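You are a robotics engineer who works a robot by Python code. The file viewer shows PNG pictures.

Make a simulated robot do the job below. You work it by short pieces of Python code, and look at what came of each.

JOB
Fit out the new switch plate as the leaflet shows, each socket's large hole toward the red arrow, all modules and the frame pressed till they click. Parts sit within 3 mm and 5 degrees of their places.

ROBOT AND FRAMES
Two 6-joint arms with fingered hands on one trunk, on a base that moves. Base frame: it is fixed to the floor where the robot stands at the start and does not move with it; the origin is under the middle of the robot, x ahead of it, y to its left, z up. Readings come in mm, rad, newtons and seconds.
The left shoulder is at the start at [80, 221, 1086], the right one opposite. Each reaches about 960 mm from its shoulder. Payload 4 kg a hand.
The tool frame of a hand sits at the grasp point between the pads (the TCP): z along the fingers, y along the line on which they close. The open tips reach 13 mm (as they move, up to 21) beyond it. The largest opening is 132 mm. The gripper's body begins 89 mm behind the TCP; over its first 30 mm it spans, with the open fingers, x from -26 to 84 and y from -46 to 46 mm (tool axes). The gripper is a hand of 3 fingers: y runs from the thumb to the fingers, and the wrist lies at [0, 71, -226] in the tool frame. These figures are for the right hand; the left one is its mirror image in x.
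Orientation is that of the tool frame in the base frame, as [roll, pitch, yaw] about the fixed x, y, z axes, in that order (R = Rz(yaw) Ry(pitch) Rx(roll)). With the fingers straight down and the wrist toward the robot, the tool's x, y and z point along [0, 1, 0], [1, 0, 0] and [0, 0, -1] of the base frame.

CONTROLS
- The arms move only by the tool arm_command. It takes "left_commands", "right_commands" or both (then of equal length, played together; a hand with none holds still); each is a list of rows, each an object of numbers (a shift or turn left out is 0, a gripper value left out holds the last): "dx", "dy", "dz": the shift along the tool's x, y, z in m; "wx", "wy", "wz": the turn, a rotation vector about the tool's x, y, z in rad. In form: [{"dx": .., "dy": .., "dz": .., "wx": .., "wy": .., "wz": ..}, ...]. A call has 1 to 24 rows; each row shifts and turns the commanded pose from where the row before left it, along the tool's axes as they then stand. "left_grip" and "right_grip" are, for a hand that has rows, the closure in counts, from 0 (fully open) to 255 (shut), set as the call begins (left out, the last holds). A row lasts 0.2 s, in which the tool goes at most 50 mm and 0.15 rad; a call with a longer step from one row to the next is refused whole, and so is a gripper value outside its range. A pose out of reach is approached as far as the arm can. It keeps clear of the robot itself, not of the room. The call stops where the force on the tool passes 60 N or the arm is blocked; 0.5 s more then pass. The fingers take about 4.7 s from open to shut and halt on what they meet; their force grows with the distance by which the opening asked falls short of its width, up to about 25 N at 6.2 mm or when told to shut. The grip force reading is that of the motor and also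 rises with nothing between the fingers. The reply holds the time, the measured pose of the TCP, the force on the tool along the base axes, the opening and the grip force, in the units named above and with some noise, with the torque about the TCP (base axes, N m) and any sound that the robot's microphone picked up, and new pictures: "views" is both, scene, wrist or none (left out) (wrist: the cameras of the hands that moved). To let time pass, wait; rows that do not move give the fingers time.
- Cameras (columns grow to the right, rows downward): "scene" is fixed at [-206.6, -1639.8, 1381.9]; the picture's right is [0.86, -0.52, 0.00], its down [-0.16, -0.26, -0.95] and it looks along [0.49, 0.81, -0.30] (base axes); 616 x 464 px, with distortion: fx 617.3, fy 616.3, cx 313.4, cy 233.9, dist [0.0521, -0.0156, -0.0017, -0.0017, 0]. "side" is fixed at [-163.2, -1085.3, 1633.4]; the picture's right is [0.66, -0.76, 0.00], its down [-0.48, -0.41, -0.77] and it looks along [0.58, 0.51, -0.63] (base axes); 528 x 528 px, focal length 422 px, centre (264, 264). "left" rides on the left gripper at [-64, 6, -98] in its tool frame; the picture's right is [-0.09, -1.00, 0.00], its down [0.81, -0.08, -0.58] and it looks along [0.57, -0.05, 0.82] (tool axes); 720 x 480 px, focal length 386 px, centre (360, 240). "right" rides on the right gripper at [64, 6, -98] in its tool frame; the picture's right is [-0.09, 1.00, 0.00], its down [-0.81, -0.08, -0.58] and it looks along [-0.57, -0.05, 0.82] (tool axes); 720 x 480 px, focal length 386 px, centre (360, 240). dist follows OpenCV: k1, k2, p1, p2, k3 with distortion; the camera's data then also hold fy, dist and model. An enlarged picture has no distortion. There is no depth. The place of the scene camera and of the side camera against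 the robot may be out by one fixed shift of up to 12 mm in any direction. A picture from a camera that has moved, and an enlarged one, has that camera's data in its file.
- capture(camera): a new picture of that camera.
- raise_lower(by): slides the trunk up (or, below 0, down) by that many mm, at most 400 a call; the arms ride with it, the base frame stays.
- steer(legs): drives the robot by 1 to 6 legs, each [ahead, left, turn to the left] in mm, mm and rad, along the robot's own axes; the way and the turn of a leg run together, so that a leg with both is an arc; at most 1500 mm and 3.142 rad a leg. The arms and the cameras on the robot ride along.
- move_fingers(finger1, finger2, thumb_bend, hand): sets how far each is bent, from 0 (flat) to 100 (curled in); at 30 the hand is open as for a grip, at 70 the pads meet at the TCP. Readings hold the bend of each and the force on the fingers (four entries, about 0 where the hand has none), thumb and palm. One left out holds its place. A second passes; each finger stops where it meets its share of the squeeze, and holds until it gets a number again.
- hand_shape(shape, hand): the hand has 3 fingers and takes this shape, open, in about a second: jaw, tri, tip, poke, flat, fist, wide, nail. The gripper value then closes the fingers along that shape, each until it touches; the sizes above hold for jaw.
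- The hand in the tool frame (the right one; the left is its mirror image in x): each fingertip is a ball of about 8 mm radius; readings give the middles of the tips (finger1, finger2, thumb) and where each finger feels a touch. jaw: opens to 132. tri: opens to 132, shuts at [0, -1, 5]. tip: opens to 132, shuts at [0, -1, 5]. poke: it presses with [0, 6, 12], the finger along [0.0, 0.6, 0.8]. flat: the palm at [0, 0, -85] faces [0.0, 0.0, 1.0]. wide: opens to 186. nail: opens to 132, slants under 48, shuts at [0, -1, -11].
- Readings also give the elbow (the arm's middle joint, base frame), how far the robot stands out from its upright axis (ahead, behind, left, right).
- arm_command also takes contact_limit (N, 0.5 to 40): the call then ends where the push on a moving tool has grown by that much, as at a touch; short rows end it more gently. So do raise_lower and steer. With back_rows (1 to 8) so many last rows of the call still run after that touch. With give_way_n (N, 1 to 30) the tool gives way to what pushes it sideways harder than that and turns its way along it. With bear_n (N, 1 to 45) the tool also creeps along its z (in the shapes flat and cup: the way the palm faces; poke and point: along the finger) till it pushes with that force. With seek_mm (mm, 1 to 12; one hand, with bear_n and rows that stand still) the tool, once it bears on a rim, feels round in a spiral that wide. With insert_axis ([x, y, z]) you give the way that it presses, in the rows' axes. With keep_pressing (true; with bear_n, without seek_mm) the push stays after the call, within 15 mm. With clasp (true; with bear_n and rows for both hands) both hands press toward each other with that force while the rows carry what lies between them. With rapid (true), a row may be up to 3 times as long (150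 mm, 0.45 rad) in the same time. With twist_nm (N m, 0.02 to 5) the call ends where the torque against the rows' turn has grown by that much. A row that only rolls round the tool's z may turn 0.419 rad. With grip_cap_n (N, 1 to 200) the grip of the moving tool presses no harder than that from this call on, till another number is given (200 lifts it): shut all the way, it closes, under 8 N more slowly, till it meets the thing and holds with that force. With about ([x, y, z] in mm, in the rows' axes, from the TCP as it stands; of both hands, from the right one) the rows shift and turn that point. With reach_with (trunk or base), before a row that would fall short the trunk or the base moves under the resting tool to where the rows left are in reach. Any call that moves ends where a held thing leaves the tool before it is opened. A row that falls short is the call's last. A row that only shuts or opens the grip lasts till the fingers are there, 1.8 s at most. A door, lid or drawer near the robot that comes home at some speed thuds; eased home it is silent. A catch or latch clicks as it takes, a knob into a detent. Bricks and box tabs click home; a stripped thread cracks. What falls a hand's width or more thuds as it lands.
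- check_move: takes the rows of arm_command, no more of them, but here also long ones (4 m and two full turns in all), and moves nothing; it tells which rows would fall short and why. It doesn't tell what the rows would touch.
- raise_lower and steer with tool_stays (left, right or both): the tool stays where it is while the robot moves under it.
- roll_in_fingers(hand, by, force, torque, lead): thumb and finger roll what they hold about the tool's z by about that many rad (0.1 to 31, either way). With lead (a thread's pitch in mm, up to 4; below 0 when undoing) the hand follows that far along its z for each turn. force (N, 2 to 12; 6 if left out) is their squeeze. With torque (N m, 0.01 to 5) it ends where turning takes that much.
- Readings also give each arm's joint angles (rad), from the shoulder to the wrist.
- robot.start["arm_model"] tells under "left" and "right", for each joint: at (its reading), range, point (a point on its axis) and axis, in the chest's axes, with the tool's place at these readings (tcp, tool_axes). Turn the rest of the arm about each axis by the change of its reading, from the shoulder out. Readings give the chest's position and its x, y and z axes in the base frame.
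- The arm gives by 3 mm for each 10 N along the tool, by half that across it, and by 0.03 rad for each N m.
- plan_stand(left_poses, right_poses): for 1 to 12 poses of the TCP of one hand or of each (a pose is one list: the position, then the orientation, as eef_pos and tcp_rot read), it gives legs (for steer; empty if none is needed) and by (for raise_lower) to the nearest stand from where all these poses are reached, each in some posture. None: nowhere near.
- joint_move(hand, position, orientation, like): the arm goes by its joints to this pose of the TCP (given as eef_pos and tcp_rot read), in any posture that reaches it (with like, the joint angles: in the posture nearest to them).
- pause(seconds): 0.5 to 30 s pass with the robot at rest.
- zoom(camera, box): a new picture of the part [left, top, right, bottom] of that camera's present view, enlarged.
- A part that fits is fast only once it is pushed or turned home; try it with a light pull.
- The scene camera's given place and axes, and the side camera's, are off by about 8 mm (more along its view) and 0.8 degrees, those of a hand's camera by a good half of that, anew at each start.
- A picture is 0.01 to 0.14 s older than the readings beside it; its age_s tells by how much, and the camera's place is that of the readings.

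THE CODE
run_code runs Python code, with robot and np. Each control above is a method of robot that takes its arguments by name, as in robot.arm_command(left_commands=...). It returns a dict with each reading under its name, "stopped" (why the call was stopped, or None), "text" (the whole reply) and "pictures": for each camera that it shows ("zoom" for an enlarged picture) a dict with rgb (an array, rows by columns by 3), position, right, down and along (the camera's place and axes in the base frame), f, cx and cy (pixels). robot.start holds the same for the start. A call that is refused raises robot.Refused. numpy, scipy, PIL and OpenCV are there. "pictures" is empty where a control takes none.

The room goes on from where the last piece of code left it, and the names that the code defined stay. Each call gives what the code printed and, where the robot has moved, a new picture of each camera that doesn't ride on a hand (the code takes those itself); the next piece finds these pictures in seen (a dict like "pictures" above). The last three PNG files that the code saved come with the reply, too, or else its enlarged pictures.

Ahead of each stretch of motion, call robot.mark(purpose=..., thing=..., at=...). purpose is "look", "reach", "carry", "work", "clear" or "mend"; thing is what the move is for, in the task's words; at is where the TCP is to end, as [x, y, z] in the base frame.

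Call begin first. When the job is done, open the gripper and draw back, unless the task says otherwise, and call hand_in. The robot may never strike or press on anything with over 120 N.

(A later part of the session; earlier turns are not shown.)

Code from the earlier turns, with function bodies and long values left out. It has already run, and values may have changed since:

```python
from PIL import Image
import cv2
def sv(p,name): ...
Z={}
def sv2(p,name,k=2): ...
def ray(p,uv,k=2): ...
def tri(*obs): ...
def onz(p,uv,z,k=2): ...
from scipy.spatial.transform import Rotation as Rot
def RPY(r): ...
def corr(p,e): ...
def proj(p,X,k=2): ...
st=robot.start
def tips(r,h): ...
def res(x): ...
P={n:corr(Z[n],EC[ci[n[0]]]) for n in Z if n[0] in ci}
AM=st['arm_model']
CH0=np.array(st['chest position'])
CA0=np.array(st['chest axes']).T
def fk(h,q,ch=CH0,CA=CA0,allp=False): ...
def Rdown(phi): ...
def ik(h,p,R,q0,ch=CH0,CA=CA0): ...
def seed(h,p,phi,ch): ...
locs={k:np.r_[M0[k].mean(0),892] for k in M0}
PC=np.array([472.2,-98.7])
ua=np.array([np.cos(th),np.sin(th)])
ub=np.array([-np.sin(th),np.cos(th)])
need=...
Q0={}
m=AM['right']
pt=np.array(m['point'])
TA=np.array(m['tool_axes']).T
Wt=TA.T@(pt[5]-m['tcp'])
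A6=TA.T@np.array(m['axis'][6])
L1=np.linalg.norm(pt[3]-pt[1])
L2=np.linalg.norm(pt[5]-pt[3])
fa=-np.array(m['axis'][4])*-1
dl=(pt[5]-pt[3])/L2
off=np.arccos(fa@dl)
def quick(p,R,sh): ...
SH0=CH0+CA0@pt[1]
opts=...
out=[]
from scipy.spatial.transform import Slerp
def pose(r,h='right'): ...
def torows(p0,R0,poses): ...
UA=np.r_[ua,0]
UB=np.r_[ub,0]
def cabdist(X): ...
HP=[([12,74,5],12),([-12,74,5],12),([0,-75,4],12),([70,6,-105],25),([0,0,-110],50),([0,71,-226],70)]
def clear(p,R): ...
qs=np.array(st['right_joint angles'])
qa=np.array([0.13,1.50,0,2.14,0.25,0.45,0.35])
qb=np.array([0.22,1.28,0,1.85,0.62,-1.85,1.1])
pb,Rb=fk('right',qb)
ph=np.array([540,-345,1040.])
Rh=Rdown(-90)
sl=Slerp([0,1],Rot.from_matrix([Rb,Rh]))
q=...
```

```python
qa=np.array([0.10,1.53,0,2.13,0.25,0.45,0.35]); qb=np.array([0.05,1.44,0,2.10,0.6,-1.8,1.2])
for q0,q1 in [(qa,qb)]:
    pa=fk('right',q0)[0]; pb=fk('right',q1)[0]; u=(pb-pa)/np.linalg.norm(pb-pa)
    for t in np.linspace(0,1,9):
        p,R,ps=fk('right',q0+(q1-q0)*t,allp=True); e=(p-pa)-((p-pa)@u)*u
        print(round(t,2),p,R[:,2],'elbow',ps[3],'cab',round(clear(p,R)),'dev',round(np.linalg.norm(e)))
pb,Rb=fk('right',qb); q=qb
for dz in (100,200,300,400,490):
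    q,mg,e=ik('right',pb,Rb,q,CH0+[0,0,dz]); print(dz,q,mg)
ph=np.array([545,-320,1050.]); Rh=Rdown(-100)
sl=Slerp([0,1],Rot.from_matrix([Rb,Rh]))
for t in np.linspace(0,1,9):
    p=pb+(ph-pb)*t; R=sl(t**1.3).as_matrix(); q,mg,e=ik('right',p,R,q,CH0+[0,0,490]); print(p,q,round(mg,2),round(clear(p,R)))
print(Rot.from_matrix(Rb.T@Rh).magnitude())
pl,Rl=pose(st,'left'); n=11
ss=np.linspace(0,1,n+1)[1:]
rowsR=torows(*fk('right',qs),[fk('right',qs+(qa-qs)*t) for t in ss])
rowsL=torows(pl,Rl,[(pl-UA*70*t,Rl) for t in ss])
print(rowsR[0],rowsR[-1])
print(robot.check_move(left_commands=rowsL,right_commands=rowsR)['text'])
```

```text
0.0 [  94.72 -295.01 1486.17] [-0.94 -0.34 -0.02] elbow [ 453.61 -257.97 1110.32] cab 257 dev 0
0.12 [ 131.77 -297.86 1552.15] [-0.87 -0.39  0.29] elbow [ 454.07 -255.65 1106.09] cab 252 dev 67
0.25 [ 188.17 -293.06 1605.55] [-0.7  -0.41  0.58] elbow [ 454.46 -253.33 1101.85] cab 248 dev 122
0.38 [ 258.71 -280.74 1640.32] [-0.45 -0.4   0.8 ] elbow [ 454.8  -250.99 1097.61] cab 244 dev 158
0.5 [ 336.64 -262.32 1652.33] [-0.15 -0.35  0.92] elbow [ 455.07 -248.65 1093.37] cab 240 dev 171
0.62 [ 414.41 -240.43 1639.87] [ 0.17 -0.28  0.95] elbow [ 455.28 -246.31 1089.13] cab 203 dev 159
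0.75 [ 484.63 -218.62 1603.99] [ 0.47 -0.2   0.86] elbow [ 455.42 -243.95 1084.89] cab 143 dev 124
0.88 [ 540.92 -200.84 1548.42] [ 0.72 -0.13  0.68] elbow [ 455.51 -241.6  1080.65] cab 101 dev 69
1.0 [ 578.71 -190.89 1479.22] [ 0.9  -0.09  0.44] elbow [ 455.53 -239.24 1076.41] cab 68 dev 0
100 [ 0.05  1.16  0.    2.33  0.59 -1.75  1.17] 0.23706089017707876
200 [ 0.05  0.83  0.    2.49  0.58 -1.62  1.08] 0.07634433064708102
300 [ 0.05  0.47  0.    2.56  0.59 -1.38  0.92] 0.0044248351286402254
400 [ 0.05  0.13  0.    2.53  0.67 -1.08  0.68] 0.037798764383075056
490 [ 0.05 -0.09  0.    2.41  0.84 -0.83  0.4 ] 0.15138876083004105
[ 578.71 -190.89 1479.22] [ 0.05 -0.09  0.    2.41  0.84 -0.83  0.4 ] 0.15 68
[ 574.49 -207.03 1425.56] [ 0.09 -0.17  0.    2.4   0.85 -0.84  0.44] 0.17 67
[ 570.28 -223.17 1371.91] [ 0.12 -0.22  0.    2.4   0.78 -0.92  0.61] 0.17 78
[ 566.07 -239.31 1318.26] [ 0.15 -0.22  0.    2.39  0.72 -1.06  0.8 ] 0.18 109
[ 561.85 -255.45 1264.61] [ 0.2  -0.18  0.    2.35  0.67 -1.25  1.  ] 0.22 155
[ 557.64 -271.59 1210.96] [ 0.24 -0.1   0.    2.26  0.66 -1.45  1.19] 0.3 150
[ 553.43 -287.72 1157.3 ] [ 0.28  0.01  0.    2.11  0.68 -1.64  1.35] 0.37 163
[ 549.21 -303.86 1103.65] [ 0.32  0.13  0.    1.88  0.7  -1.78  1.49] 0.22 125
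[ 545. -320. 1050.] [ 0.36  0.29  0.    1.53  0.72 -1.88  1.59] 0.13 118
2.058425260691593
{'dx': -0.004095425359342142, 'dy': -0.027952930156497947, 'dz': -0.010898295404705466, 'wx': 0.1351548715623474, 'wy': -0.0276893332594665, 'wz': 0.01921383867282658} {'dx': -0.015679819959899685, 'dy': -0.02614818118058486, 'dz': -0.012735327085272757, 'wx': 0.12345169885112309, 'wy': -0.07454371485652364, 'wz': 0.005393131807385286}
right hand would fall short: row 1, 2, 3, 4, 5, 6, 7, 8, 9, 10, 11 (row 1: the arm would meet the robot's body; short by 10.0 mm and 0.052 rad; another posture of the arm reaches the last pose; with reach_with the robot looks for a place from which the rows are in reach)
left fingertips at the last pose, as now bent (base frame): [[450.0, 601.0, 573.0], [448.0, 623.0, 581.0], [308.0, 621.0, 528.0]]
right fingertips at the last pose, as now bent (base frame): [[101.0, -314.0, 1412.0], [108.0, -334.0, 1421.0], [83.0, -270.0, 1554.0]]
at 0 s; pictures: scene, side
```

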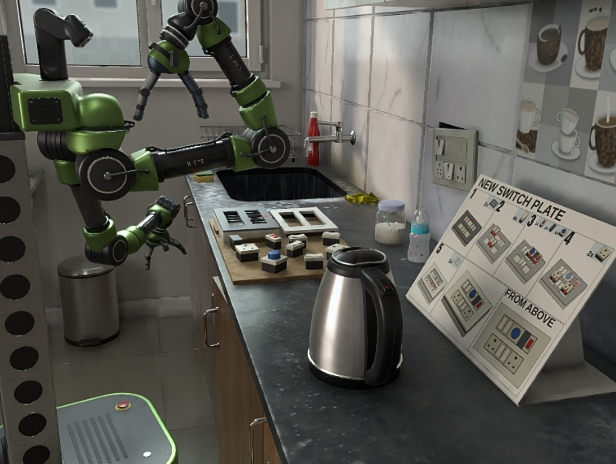

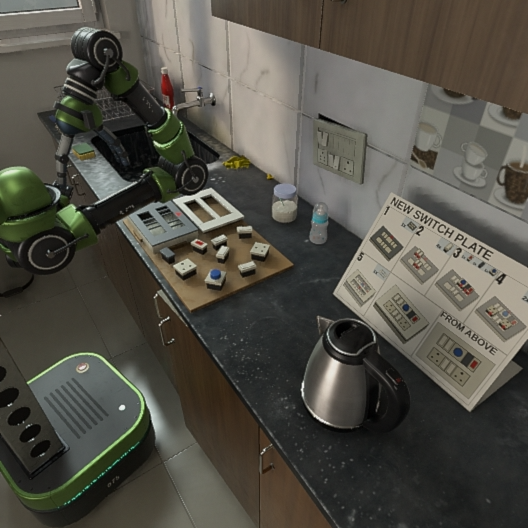

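```python
qa=np.array([-0.02,1.56,0,1.82,0.2,0.5,0.4]); qb=np.array([-0.18,1.36,0,1.9,0.6,-1.85,1.6])
for q0,q1 in [(qs,qa),(qa,qb)]:
    pa=fk('right',q0)[0]; pb=fk('right',q1)[0]; u=(pb-pa)/np.linalg.norm(pb-pa)
    for t in np.linspace(0,1,9):
        p,R,ps=fk('right',q0+(q1-q0)*t,allp=True); e=(p-pa)-((p-pa)@u)*u
        print(round(t,2),p,R[:,2],'elbow',ps[3],'cab',round(clear(p,R)),'dev',round(np.linalg.norm(e)))
pb,Rb=fk('right',qb); q=qb
for dz in (100,200,300,400,490):
    q,mg,e=ik('right',pb,Rb,q,CH0+[0,0,dz]); print(dz,q,mg)
ph=np.array([575,-200,1075.]); Rh=Rdown(-105)
sl=Slerp([0,1],Rot.from_matrix([Rb,Rh]))
for t in np.linspace(0,1,9):
    p=pb+(ph-pb)*t; R=sl(t).as_matrix(); q,mg,e=ik('right',p,R,q,CH0+[0,0,490]); print(p,q,round(mg,2),round(clear(p,R)))
print(Rot.from_matrix(Rb.T@Rh).magnitude())
n=13
ss=np.linspace(0,1,n+1)[1:]
def qpath(t):
    q=qs+(qa-qs)*t; q[3]=qs[3]+(qa[3]-qs[3])*(1-(1-t)**3); q[5]=qs[5]+(qa[5]+qa[3]-qs[5]-qs[3])*t-(q[3]-qs[3]); return q
rowsR=torows(*fk('right',qs),[fk('right',qpath(t)) for t in ss])
rowsL=torows(pl,Rl,[(pl-UA*70*t,Rl) for t in ss])
print(robot.check_move(left_commands=rowsL,right_commands=rowsR)['text'])
```

```text
0.0 [ 227.49 -248.92 1209.27] [ 0. -0. -1.] elbow [ 450.94 -268.63 1127.6 ] cab 275 dev 0
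0.12 [ 194.75 -252.77 1234.93] [-0.21 -0.04 -0.98] elbow [ 451.85 -261.71 1126.85] cab 262 dev 32
0.25 [ 167.75 -258.3  1269.69] [-0.41 -0.08 -0.91] elbow [ 452.63 -254.77 1126.1 ] cab 249 dev 57
0.38 [ 148.55 -265.   1312.26] [-0.59 -0.14 -0.79] elbow [ 453.28 -247.81 1125.35] cab 237 dev 75
0.5 [ 138.93 -272.15 1360.91] [-0.74 -0.2  -0.64] elbow [ 453.81 -240.85 1124.6 ] cab 224 dev 83
0.62 [ 140.17 -278.91 1413.53] [-0.85 -0.26 -0.46] elbow [ 454.2  -233.87 1123.85] cab 212 dev 80
0.75 [ 153.03 -284.38 1467.73] [-0.91 -0.33 -0.25] elbow [ 454.45 -226.89 1123.1 ] cab 199 dev 65
0.88 [ 177.67 -287.63 1520.96] [-0.92 -0.39 -0.03] elbow [ 454.58 -219.9  1122.35] cab 187 dev 38
1.0 [ 213.62 -287.8  1570.64] [-0.88 -0.44  0.18] elbow [ 454.58 -212.91 1121.6 ] cab 174 dev 0
0.0 [ 213.62 -287.8  1570.64] [-0.88 -0.44  0.18] elbow [ 454.58 -212.91 1121.6 ] cab 174 dev 0
0.12 [ 273.31 -288.53 1623.87] [-0.69 -0.53  0.49] elbow [ 455.08 -205.37 1112.2 ] cab 171 dev 75
0.25 [ 349.87 -274.99 1657.73] [-0.41 -0.55  0.73] elbow [ 455.2  -197.83 1102.79] cab 168 dev 139
0.38 [ 434.32 -247.44 1666.25] [-0.07 -0.5   0.86] elbow [ 454.93 -190.3  1093.37] cab 165 dev 184
0.5 [ 516.45 -208.88 1646.56] [ 0.29 -0.39  0.87] elbow [ 454.28 -182.79 1083.95] cab 121 dev 201
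0.62 [ 586.49 -164.79 1599.51] [ 0.61 -0.25  0.75] elbow [ 453.24 -175.32 1074.53] cab 59 dev 188
0.75 [ 636.71 -122.24 1529.66] [ 0.85 -0.1   0.52] elbow [ 451.82 -167.91 1065.11] cab 16 dev 146
0.88 [ 662.58  -88.61 1444.76] [0.98 0.01 0.22] elbow [ 450.03 -160.58 1055.71] cab 10 dev 81
1.0 [ 663.47  -70.21 1354.62] [ 0.99  0.06 -0.11] elbow [ 447.86 -153.34 1046.33] cab 70 dev 0
100 [-0.18  1.09  0.    2.1   0.59 -1.79  1.56] 0.2172196634208956
200 [-0.18  0.8   0.    2.23  0.58 -1.66  1.47] 0.3388098913135562
300 [-0.18  0.52  0.    2.27  0.58 -1.46  1.34] 0.2932453759910181
400 [-0.18  0.28  0.    2.23  0.62 -1.22  1.18] 0.3340810821335558
490 [-0.18  0.11  0.    2.12  0.7  -1.01  0.99] 0.4410815318982615
[ 663.47  -70.21 1354.62] [-0.18  0.11  0.    2.12  0.7  -1.01  0.99] 0.44 70
[ 652.42  -86.43 1319.67] [-0.16  0.1   0.    2.15  0.64 -1.11  1.18] 0.42 100
[ 641.36 -102.65 1284.72] [-0.14  0.1   0.    2.14  0.61 -1.22  1.33] 0.42 108
[ 630.3  -118.88 1249.76] [-0.1   0.11  0.    2.12  0.6  -1.33  1.47] 0.45 104
[ 619.24 -135.1  1214.81] [-0.07  0.13  0.    2.07  0.61 -1.43  1.59] 0.49 111
[ 608.18 -151.33 1179.86] [-0.03  0.16  0.    2.    0.63 -1.53  1.69] 0.48 121
[ 597.12 -167.55 1144.91] [ 0.02  0.2   0.    1.89  0.65 -1.6   1.77] 0.4 105
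[ 586.06 -183.78 1109.95] [ 0.06  0.24  0.    1.76  0.68 -1.67  1.84] 0.34 96
[ 575. -200. 1075.] [ 0.1   0.29  0.    1.6   0.7  -1.71  1.9 ] 0.29 100
1.5175698412057201
every row is in reach
left fingertips at the last pose, as now bent (base frame): [[449.0, 601.0, 573.0], [448.0, 623.0, 581.0], [308.0, 621.0, 528.0]]
right fingertips at the last pose, as now bent (base frame): [[205.0, -307.0, 1497.0], [217.0, -327.0, 1504.0], [215.0, -264.0, 1640.0]]
at 0 s; pictures: scene, side
```

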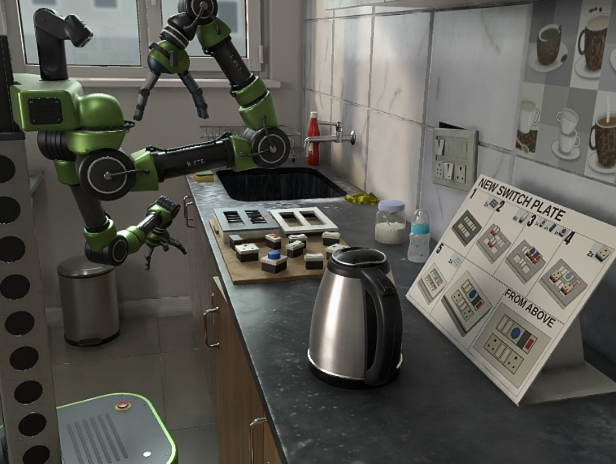

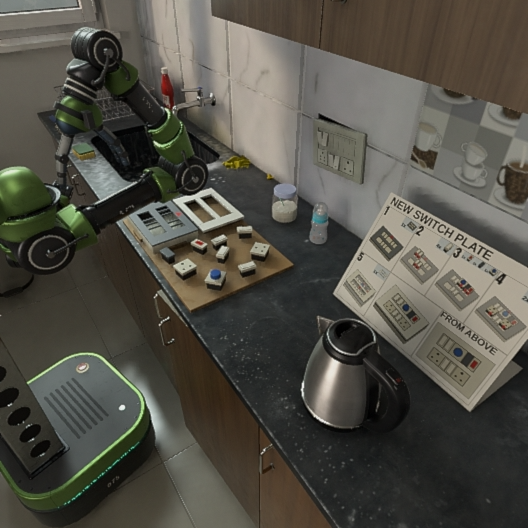

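```python
qa=np.array([-0.16,1.56,0,1.84,0.2,0.45,0.4]); qb=np.array([-0.36,1.38,0,1.95,0.6,-1.65,1.5])
pa=fk('right',qa)[0]; pb,Rb=fk('right',qb); u=(pb-pa)/np.linalg.norm(pb-pa); cm=[];dv=[]
for t in np.linspace(0,1,17):
    p,R=fk('right',qa+(qb-qa)*t); cm.append(clear(p,R)); dv.append(np.linalg.norm((p-pa)-((p-pa)@u)*u))
print(min(cm),max(dv),pb)
rowsR=torows(*fk('right',qs),[fk('right',qpath(t)) for t in ss])
c=robot.check_move(left_commands=rowsL,right_commands=rowsR)['text']; print(c)
if 'every row' in c and min(cm)>60 and max(dv)<195:
    robot.mark(purpose='reach',thing='switch module',at=[492,-359,892])
    r=robot.arm_command(left_commands=rowsL,right_commands=rowsR,right_grip=80); print(r['text'])
```

```text
95.64377170410712 166.73993806733094 [ 602.97   28.46 1429.55]
every row is in reach
left fingertips at the last pose, as now bent (base frame): [[449.0, 601.0, 573.0], [448.0, 623.0, 581.0], [308.0, 621.0, 528.0]]
right fingertips at the last pose, as now bent (base frame): [[210.0, -289.0, 1503.0], [224.0, -307.0, 1510.0], [218.0, -243.0, 1645.0]]
time_s: 4.0
left_eef_pos: [379.6, 613.9, 555.3]
left_tcp_rot: [2.781, -0.349, 1.635]
left_ft_force: [0.2, 0.4, 0.4]
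left_torque: [0.03, 0.0, -0.03]
left_finger_gap: 132.1
left_grip_force: 0.0
left_shape: jaw
left_bend: [30.0, 30.0, 30.0]
left_finger forces: [0.0, 0.0, 0.0, 0.0, 0.0, 0.1]
left_fingertips: [[-11.6, 73.7, 4.9], [12.4, 74.2, 5.8], [0.4, -74.6, 3.4]]
left_joint angles: [0.822, 0.127, 0.0, 1.73, -0.499, -1.838, -0.836]
left_elbow: [138.9, 283.3, 717.6]
right_eef_pos: [219.8, -268.7, 1573.7]
right_tcp_rot: [-1.344, 0.302, 2.243]
right_ft_force: [-0.1, 0.4, -0.2]
right_torque: [0.02, -0.01, 0.0]
right_finger_gap: 93.0
right_grip_force: 0.1
right_shape: jaw
right_bend: [42.0, 42.0, 42.0]
right_finger forces: [0.0, 0.0, 0.0, 0.0, 0.0, 0.0]
right_fingertips: [[12.2, 53.4, 6.0], [-12.4, 52.9, 5.3], [-0.3, -53.9, 4.7]]
right_joint angles: [-0.157, 1.559, 0.0, 1.847, 0.213, 0.447, 0.391]
right_elbow: [451.6, -161.8, 1119.8]
left joints allow a turn about the tool's z of: [2.094, -0.349]
right joints allow a turn about the tool's z of: [2.618, -3.142]
trunk travel left (down, up): [-339.0, 501.0]
robot x, y, heading: [-0.3, -1.0, 0.003]
stands out: [522.0, 290.0, 633.0, 313.0]
chest position: [1.8, 1.3, 1087.6]
chest axes: [[1.0, 0.0, -0.0024], [0.0, 1.0, -0.0008], [0.0024, 0.0008, 1.0]]
at 4 s; pictures: scene, side
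```

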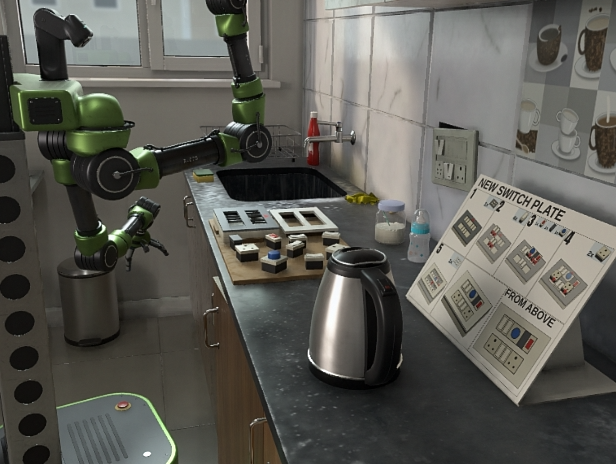

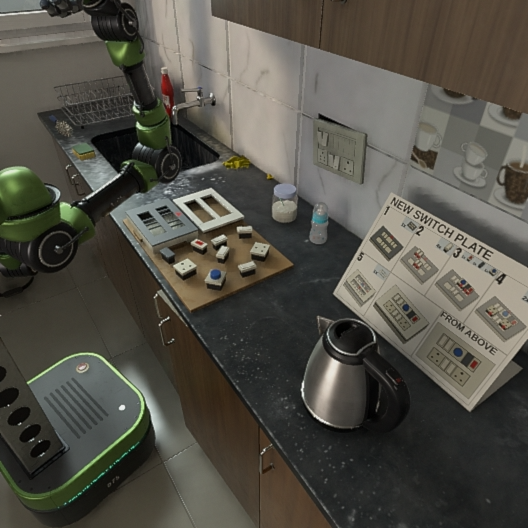

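```python
def brief(r,h='right'):
    p,R=pose(r,h); phi=np.degrees(np.arctan2(R[1,1],R[0,1]))
    print('t',r['time_s'],'p',p,'phi %.2f'%phi,'z',np.round(R[:,2],4).tolist(),'F',r[h+'_ft_force'],'T',r[h+'_torque'],'gap',r[h+'_finger_gap'],'gf',r[h+'_grip_force'],'ff',r[h+'_finger forces'],'stopped',r['stopped'])
    print('  tips',r[h+'_fingertips'],'q',r[h+'_joint angles'],'trunk',r['trunk travel left (down, up)'])
    for l in r['text'].split('\n'):
        if l.split(':')[0] not in st and 'joints allow' not in l: print('  >>',l)
r=robot.joint_move(hand='right',position=pb.tolist(),orientation=Rot.from_matrix(Rb).as_euler('xyz').tolist(),like=qb.tolist()); brief(r)
pL,RL,psL=fk('left',r['left_joint angles'],allp=True)
print([round((np.array([542.4,647.4,0])-x)@UA) for x in psL+list(tips(r,'left'))])
```

```text
t 8.1 p [ 603.5   27.6 1430.7] phi -75.68 z [0.9506, 0.2579, 0.1727] F [0.4, 0.0, -1.0] T [0.01, 0.01, -0.03] gap 93.1 gf 0.2 ff [0.0, 0.0, 0.0, 0.1, 0.0, 0.0] stopped None
  tips [[12.2, 53.4, 6.0], [-12.4, 52.9, 5.3], [-0.3, -53.9, 4.7]] q [-0.36, 1.388, 0.0, 1.953, 0.602, -1.656, 1.506] trunk [-339.0, 501.0]
[337, 337, 330, 298, 244, 140, 169, 76, 82, 217]
at 8 s; pictures: scene, side
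```

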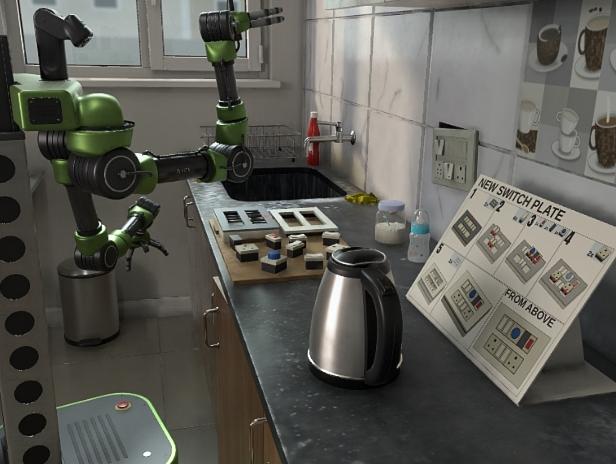

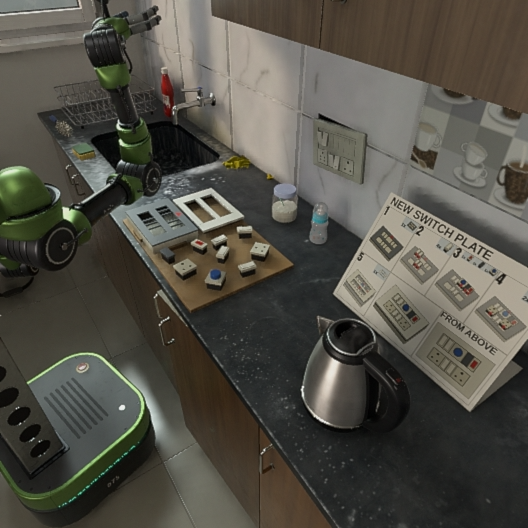

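```python
q=qb
for dz in (100,200,300,400,490):
    q,mg,e=ik('right',pb,Rb,q,CH0+[0,0,dz]); print(dz,q,mg)
r=robot.raise_lower(by=400,tool_stays='right'); brief(r); print(r['left_eef_pos'],r['left_ft_force'])
if r['stopped'] is None:
    r=robot.raise_lower(by=r['trunk travel left (down, up)'][1]-12,tool_stays='right'); brief(r)
```

```text
100 [-0.36  1.1   0.    2.16  0.6  -1.59  1.46] 0.4078275748359155
200 [-0.36  0.81  0.    2.29  0.6  -1.46  1.37] 0.2718296881864588
300 [-0.36  0.51  0.    2.35  0.63 -1.26  1.23] 0.21864835108600733
400 [-0.36  0.24  0.    2.31  0.72 -1.03  1.02] 0.2554356677823937
490 [-0.36  0.07  0.    2.2   0.87 -0.82  0.76] 0.3614195795859825
t 14.6 p [ 603.1   27.1 1430.3] phi -75.68 z [0.9506, 0.2579, 0.1727] F [-0.7, 0.6, 0.1] T [0.0, 0.0, 0.01] gap 93.1 gf 0.1 ff [0.0, 0.0, 0.1, 0.0, 0.0, 0.0] stopped None
  tips [[12.2, 53.4, 6.0], [-12.4, 52.9, 5.3], [-0.3, -53.9, 4.7]] q [-0.36, 0.243, 0.0, 2.321, 0.719, -1.03, 1.025] trunk [-739.0, 101.0]
[379.0, 616.3, 954.9] [-0.9, -1.0, 0.5]
t 16.6 p [ 604.4   28.9 1430.5] phi -75.68 z [0.9506, 0.2579, 0.1727] F [0.2, -0.2, -0.1] T [0.01, -0.02, 0.02] gap 93.1 gf 0.0 ff [0.0, 0.0, 0.0, 0.0, 0.1, 0.1] stopped None
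  tips [[12.2, 53.4, 6.0], [-12.4, 52.9, 5.3], [-0.3, -53.9, 4.7]] q [-0.36, 0.063, 0.0, 2.217, 0.873, -0.829, 0.771] trunk [-828.0, 12.0]
at 17 s; pictures: scene, side
```

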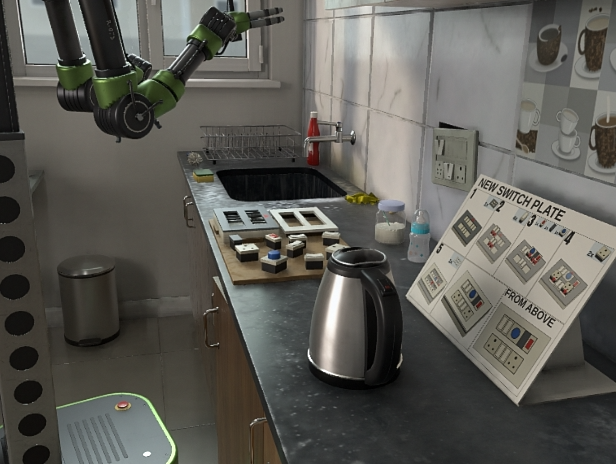

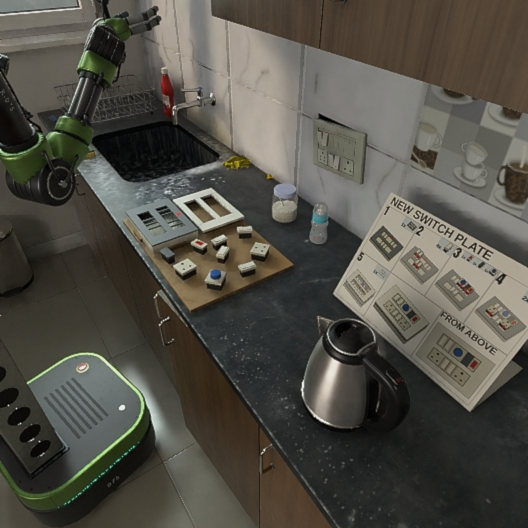

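```python
from scipy.interpolate import PchipInterpolator
STATE={'r':r,'cmd':(pb.copy()+[0.6,-0.6,1.0],pose(r)[1])}
LOG=[]
def lean(R,axis,deg): return Rot.from_rotvec(np.array(axis,float)/np.linalg.norm(axis)*np.radians(deg)).as_matrix()@R
def path(wps,vmax=42,wmax=0.135,ease=True,nmin=1):
    p0,R0=STATE['cmd']; W=[(p0,R0)]+[(np.array(p,float),R) for p,R in wps]
    d=[max(np.linalg.norm(W[i+1][0]-W[i][0])/vmax,Rot.from_matrix(W[i][1].T@W[i+1][1]).magnitude()/wmax,1e-3) for i in range(len(W)-1)]
    T=np.r_[0,np.cumsum(d)]; ip=PchipInterpolator(T,np.array([w[0] for w in W])); sl=Slerp(T,Rot.from_matrix([w[1] for w in W]))
    n=max(int(np.ceil(T[-1])),nmin)
    while True:
        s=np.linspace(0,1,n+1)[1:]
        if ease: s=s-0.5*np.sin(2*np.pi*s)/(2*np.pi)
        t=np.clip(s*T[-1],0,T[-1]); ps=[(ip(x),sl(x).as_matrix()) for x in t]; rows=torows(p0,R0,ps)
        a=np.array([list(x.values()) for x in rows])
        if np.linalg.norm(a[:,:3],axis=1).max()<=min(vmax*1.2,49.5)/1000 and np.linalg.norm(a[:,3:],axis=1).max()<=0.148: return ps,rows
        n+=1
def run(ps,rows=None,**kw):
    if rows is None: rows=torows(*STATE['cmd'],ps)
    r=robot.arm_command(right_commands=rows,**kw); STATE['r']=r
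    STATE['cmd']=ps[-1] if r['stopped'] is None else pose(r)
    LOG.append((ps[-1],r)); brief(r)
    p,R=pose(r); print('  err',p-ps[-1][0],np.degrees(Rot.from_matrix(R@ps[-1][1].T).as_rotvec()))
    return r
def chk(ps):
    t=robot.check_move(right_commands=torows(*STATE['cmd'],ps))['text']; print(len(ps),'rows:',t.split('\n')[0],'cab',round(min(clear(*x) for x in ps))); return 'every row' in t
V={}
def snap(name,file=None):
    p=robot.capture(camera='right')['pictures']['right']; p=dict(p); p['tcp']=pose(STATE['r']); p['tips']=np.array(STATE['r']['right_fingertips']); V[name]=p
    if file: sv2(p,file)
    return p
ps,rows=path([([550,-175,1130],lean(Rdown(-98),[0,-1,0],24))])
if chk(ps) and min(clear(*x) for x in ps)>50:
    r=run(ps); snap('v1','a.png')
    for i in range(3): print(robot.capture(camera='right')['pictures']['right']['position'])
```

```text
14 rows: every row is in reach cab 120
t 20.4 p [ 546.9 -173.6 1129.2] phi -97.71 z [0.4017, -0.0021, -0.9158] F [0.3, 0.3, 0.1] T [-0.06, -0.01, -0.01] gap 93.1 gf 0.0 ff [0.0, 0.1, 0.0, 0.1, 0.0, 0.0] stopped None
  tips [[12.2, 53.4, 6.0], [-12.4, 52.9, 5.3], [-0.3, -53.9, 4.7]] q [0.063, 0.026, 0.0, 2.047, 0.717, -1.58, 1.695] trunk [-828.0, 12.0]
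  err [-3.1  1.4 -0.8] [ 0.03  0.32 -0.37]
[ 564.5 -187.7 1244.8]
[ 564.5 -187.7 1244.8]
[ 564.5 -187.7 1244.8]
at 20 s; pictures: scene, side, a.png
```

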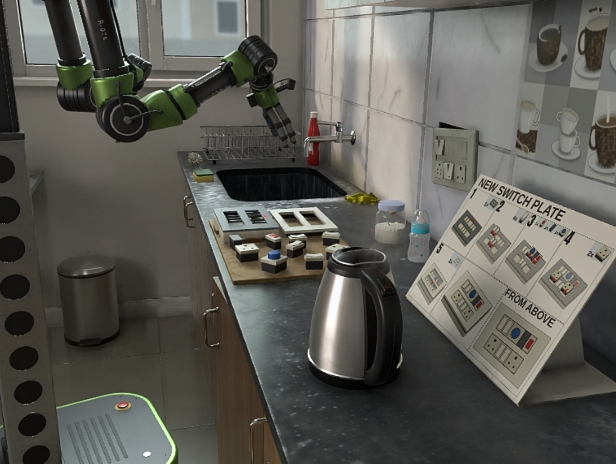

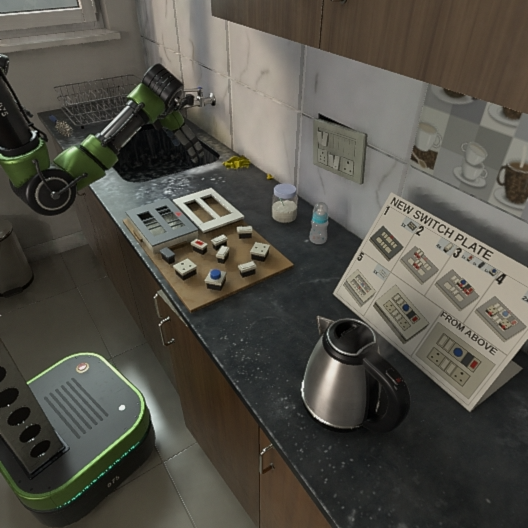

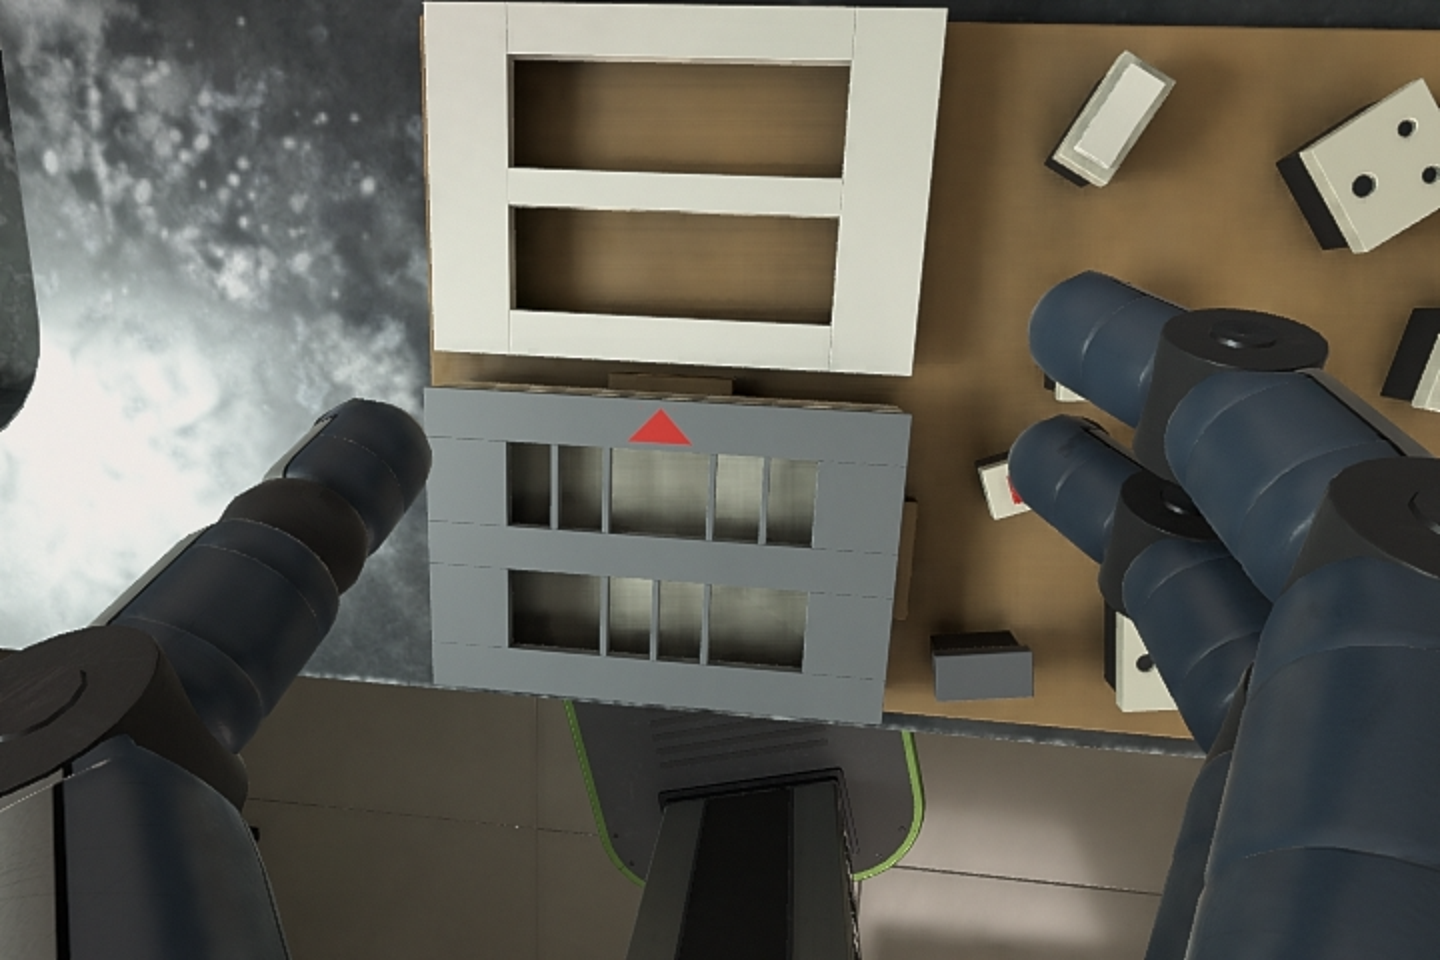

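```python
import time
def mosaic(name,k=3,box=(0,0,720,480)):
    base=dict(V[name]); W,H=720//k,480//k
    im=cv2.resize(base['rgb'],(720*k,480*k),interpolation=cv2.INTER_CUBIC)
    for j in range(k):
        for i in range(k):
            if (i+1)*W<=box[0] or i*W>=box[2] or (j+1)*H<=box[1] or j*H>=box[3]: continue
            z=robot.zoom(camera='right',box=[i*W,j*H,(i+1)*W,(j+1)*H])['pictures']['zoom']
            assert z['rgb'].shape[:2]==(480,720) and abs(z['cx']+i*720-360*k)<0.2 and abs(z['cy']+j*480-240*k)<0.2,(z['rgb'].shape,z['cx'],z['cy'])
            im[j*480:(j+1)*480,i*720:(i+1)*720]=z['rgb']
    base.update(rgb=im,f=z['f'],cx=360.*k,cy=240.*k); V[name+'h']=base; return base
def crop(p,box,file,k=1):
    im=Image.fromarray(p['rgb'] if isinstance(p,dict) else p).crop(box); im.resize((int(im.width*k),int(im.height*k)),Image.BICUBIC).save(file)
t0=time.time(); h=mosaic('v1',3); print(time.time()-t0,h['f'])
crop(h,(600,540,1400,1120),'a.png',2); crop(h,(600,0,1440,600),'b.png',2)
Z['r0']['tcp']=pose(st)
for p in [Z['r0'],V['v1']]:
    t,R=p['tcp']; print(R.T@(p['position']-t),[np.round(R.T@p[k],4).tolist() for k in ['right','down','along']])
```

```text
6.055424213409424 1157.5
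[ 65.19   5.92 -98.62] [[-0.0933, 0.9957, -0.002], [-0.8148, -0.0775, -0.5747], [-0.5722, -0.052, 0.8183]]
[ 63.97   5.07 -98.77] [[-0.0921, 0.9957, -0.0007], [-0.8145, -0.0758, -0.5752], [-0.5728, -0.0523, 0.8181]]
at 20 s; pictures: a.png, b.png
```

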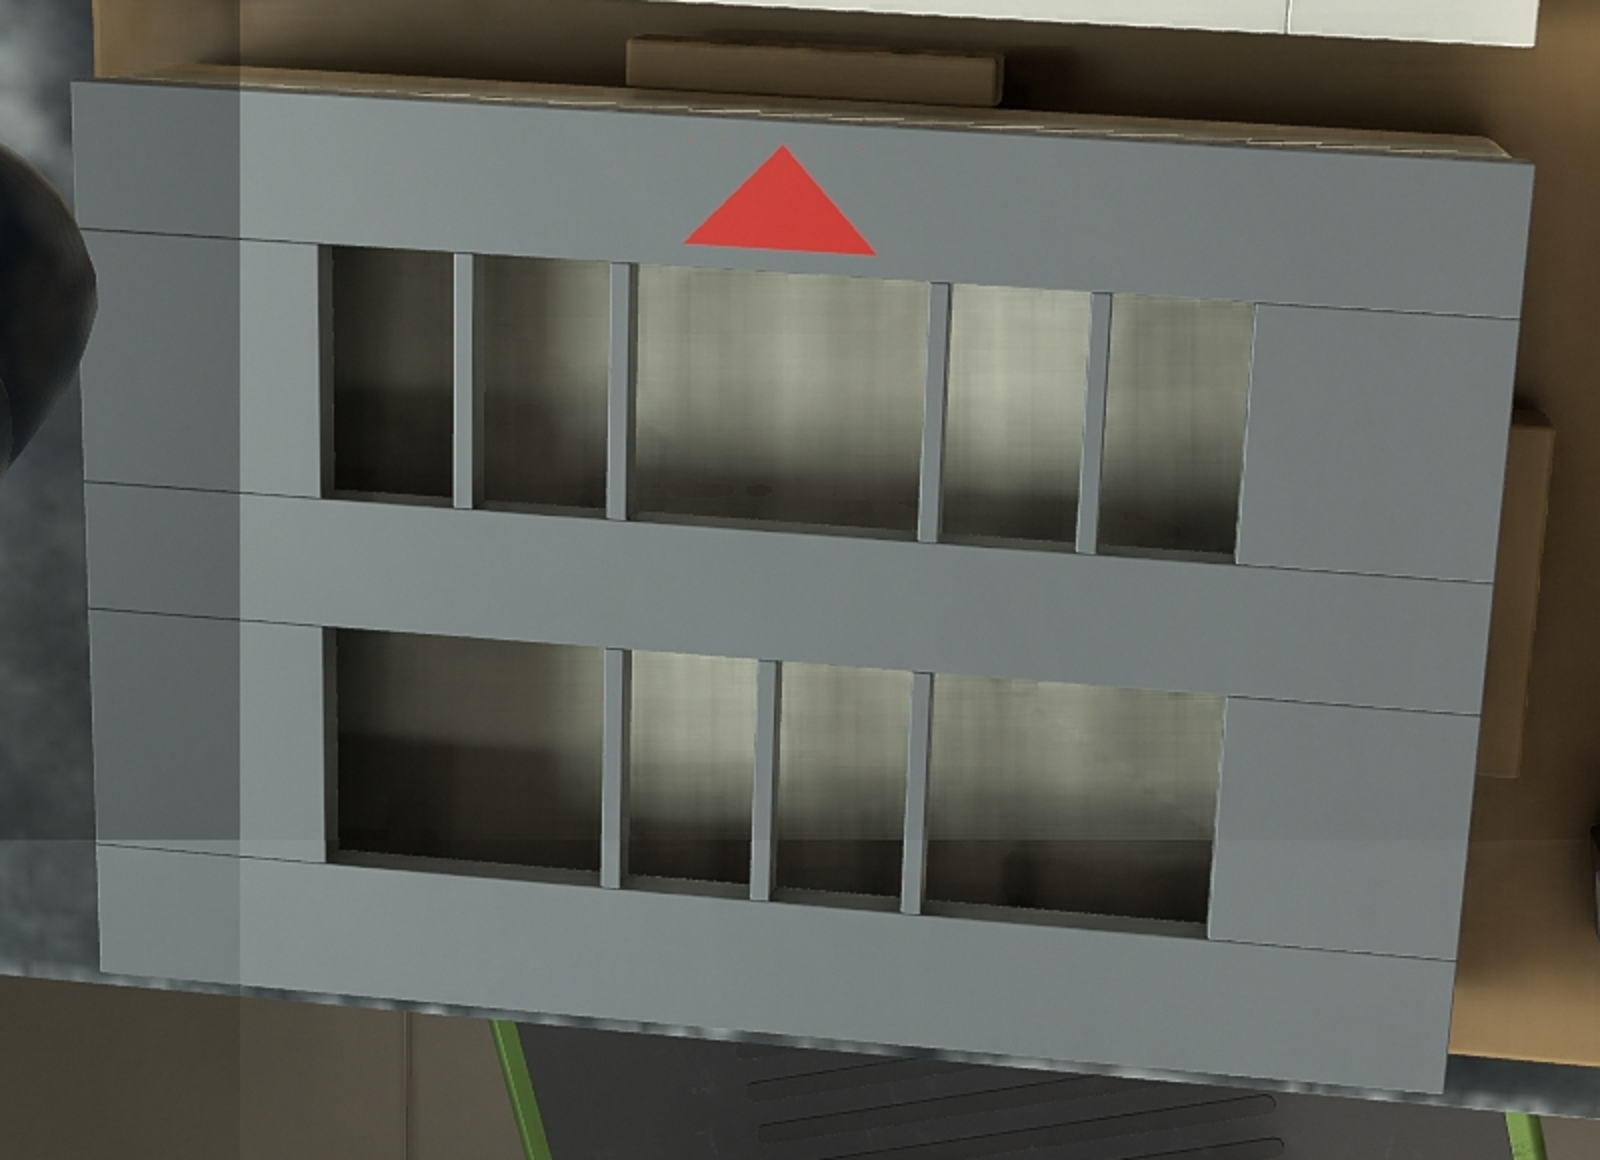

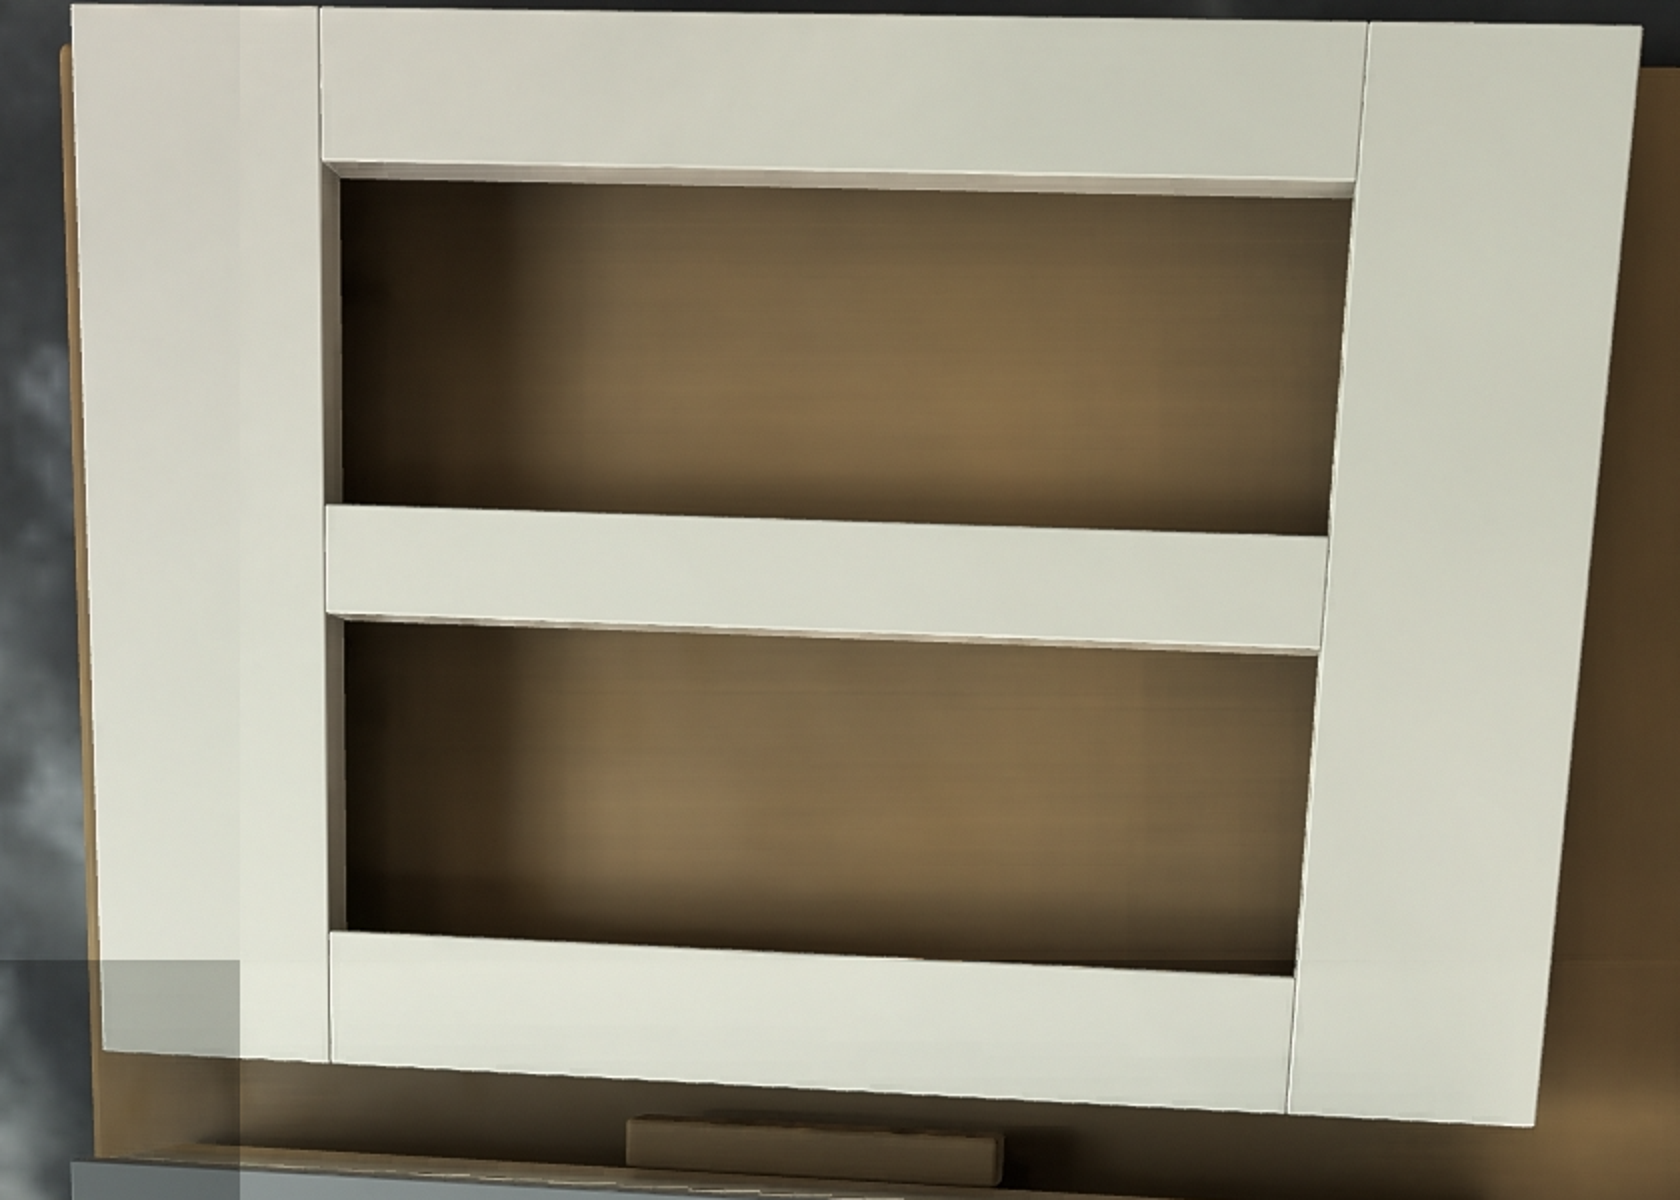

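```python
h=V['v1h']
def pl2(X): d=np.array(X)[:2]-PC; return np.array([d@ua,d@ub])
PXP={'c_fl':(71,82),'c_fr':(1535,165),'c_nr':(1444,1093),'c_nl':(100,971),'u2':(318,244),'u3':(1255,303),'u4':(1236,564),'u1':(322,498),'l2':(323,626),'l3':(1227,696),'l4':(1208,939),'l1':(326,863),
'r1a':(454,253),'r1b':(472,254),'r2a':(612,262),'r2b':(631,264),'r3a':(930,282),'r3b':(949,283),'r4a':(1092,292),'r4b':(1112,294),'tip':(783,145)}
PXF={'F_fl':(72,4),'F_fr':(1642,26),'F_nr':(1534,1126),'F_nl':(104,1049),'w1':(322,160),'w2':(1355,181),'w3':(1328,536),'w4':(326,505),'w5':(327,612),'w6':(1319,649),'w7':(1295,976),'w8':(330,931)}
for k,uv in PXP.items(): print(k,pl2(onz(h,(uv[0]+1200,uv[1]+1080),895)))
for k,uv in PXF.items(): print(k,pl2(onz(h,(uv[0]+1200,uv[1]),882.6)))
CT=np.array([64.2,5.8,-98.4])
STATE['cmd']=pose(r)
ps,rows=path([([515,-305,1005],Rdown(-90))])
if chk(ps):
    r=run(ps); snap('v2','a.png')
```

```text
c_fl [ 72.11 108.78]
c_fr [  71.19 -117.5 ]
c_nr [ -80.85 -117.04]
c_nl [-79.43 109.83]
u2 [48.62 69.34]
u3 [ 47.88 -77.6 ]
u4 [  6.32 -77.49]
u1 [ 7.08 69.4 ]
l2 [-14.63  69.6 ]
l3 [-15.5  -77.53]
l4 [-57.17 -77.22]
l1 [-56.26  69.78]
r1a [48.44 47.41]
r1b [48.45 44.52]
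r2a [48.46 22.19]
r2b [48.32 19.18]
r3a [ 48.21 -27.72]
r3b [ 48.23 -30.66]
r4a [ 48.12 -52.72]
r4b [ 47.99 -55.79]
tip [68.18 -4.27]
F_fl [240.52 107.74]
F_fr [ 239.78 -118.27]
F_nr [  87.91 -117.62]
F_nl [ 89.11 108.59]
w1 [220.12  70.39]
w2 [219.51 -80.36]
w3 [171.93 -80.12]
w4 [172.31  70.58]
w5 [156.89  70.68]
w6 [156.17 -79.99]
w7 [108.75 -79.88]
w8 [109.18  70.98]
6 rows: every row is in reach cab 151
t 22.2 p [ 518.5 -307.3 1006.3] phi -89.77 z [0.006, 0.0006, -1.0] F [0.2, 1.0, 0.1] T [0.01, -0.05, 0.0] gap 93.1 gf 0.0 ff [0.1, 0.0, 0.0, 0.1, 0.0, 0.1] stopped None
  tips [[12.2, 53.4, 6.0], [-12.4, 52.9, 5.3], [-0.3, -53.9, 4.7]] q [0.346, 0.222, 0.0, 1.501, 0.696, -1.908, 1.393] trunk [-828.0, 12.0]
  err [ 3.5 -2.3  1.3] [ 0.03 -0.34  0.23]
at 22 s; pictures: scene, side, a.png
```

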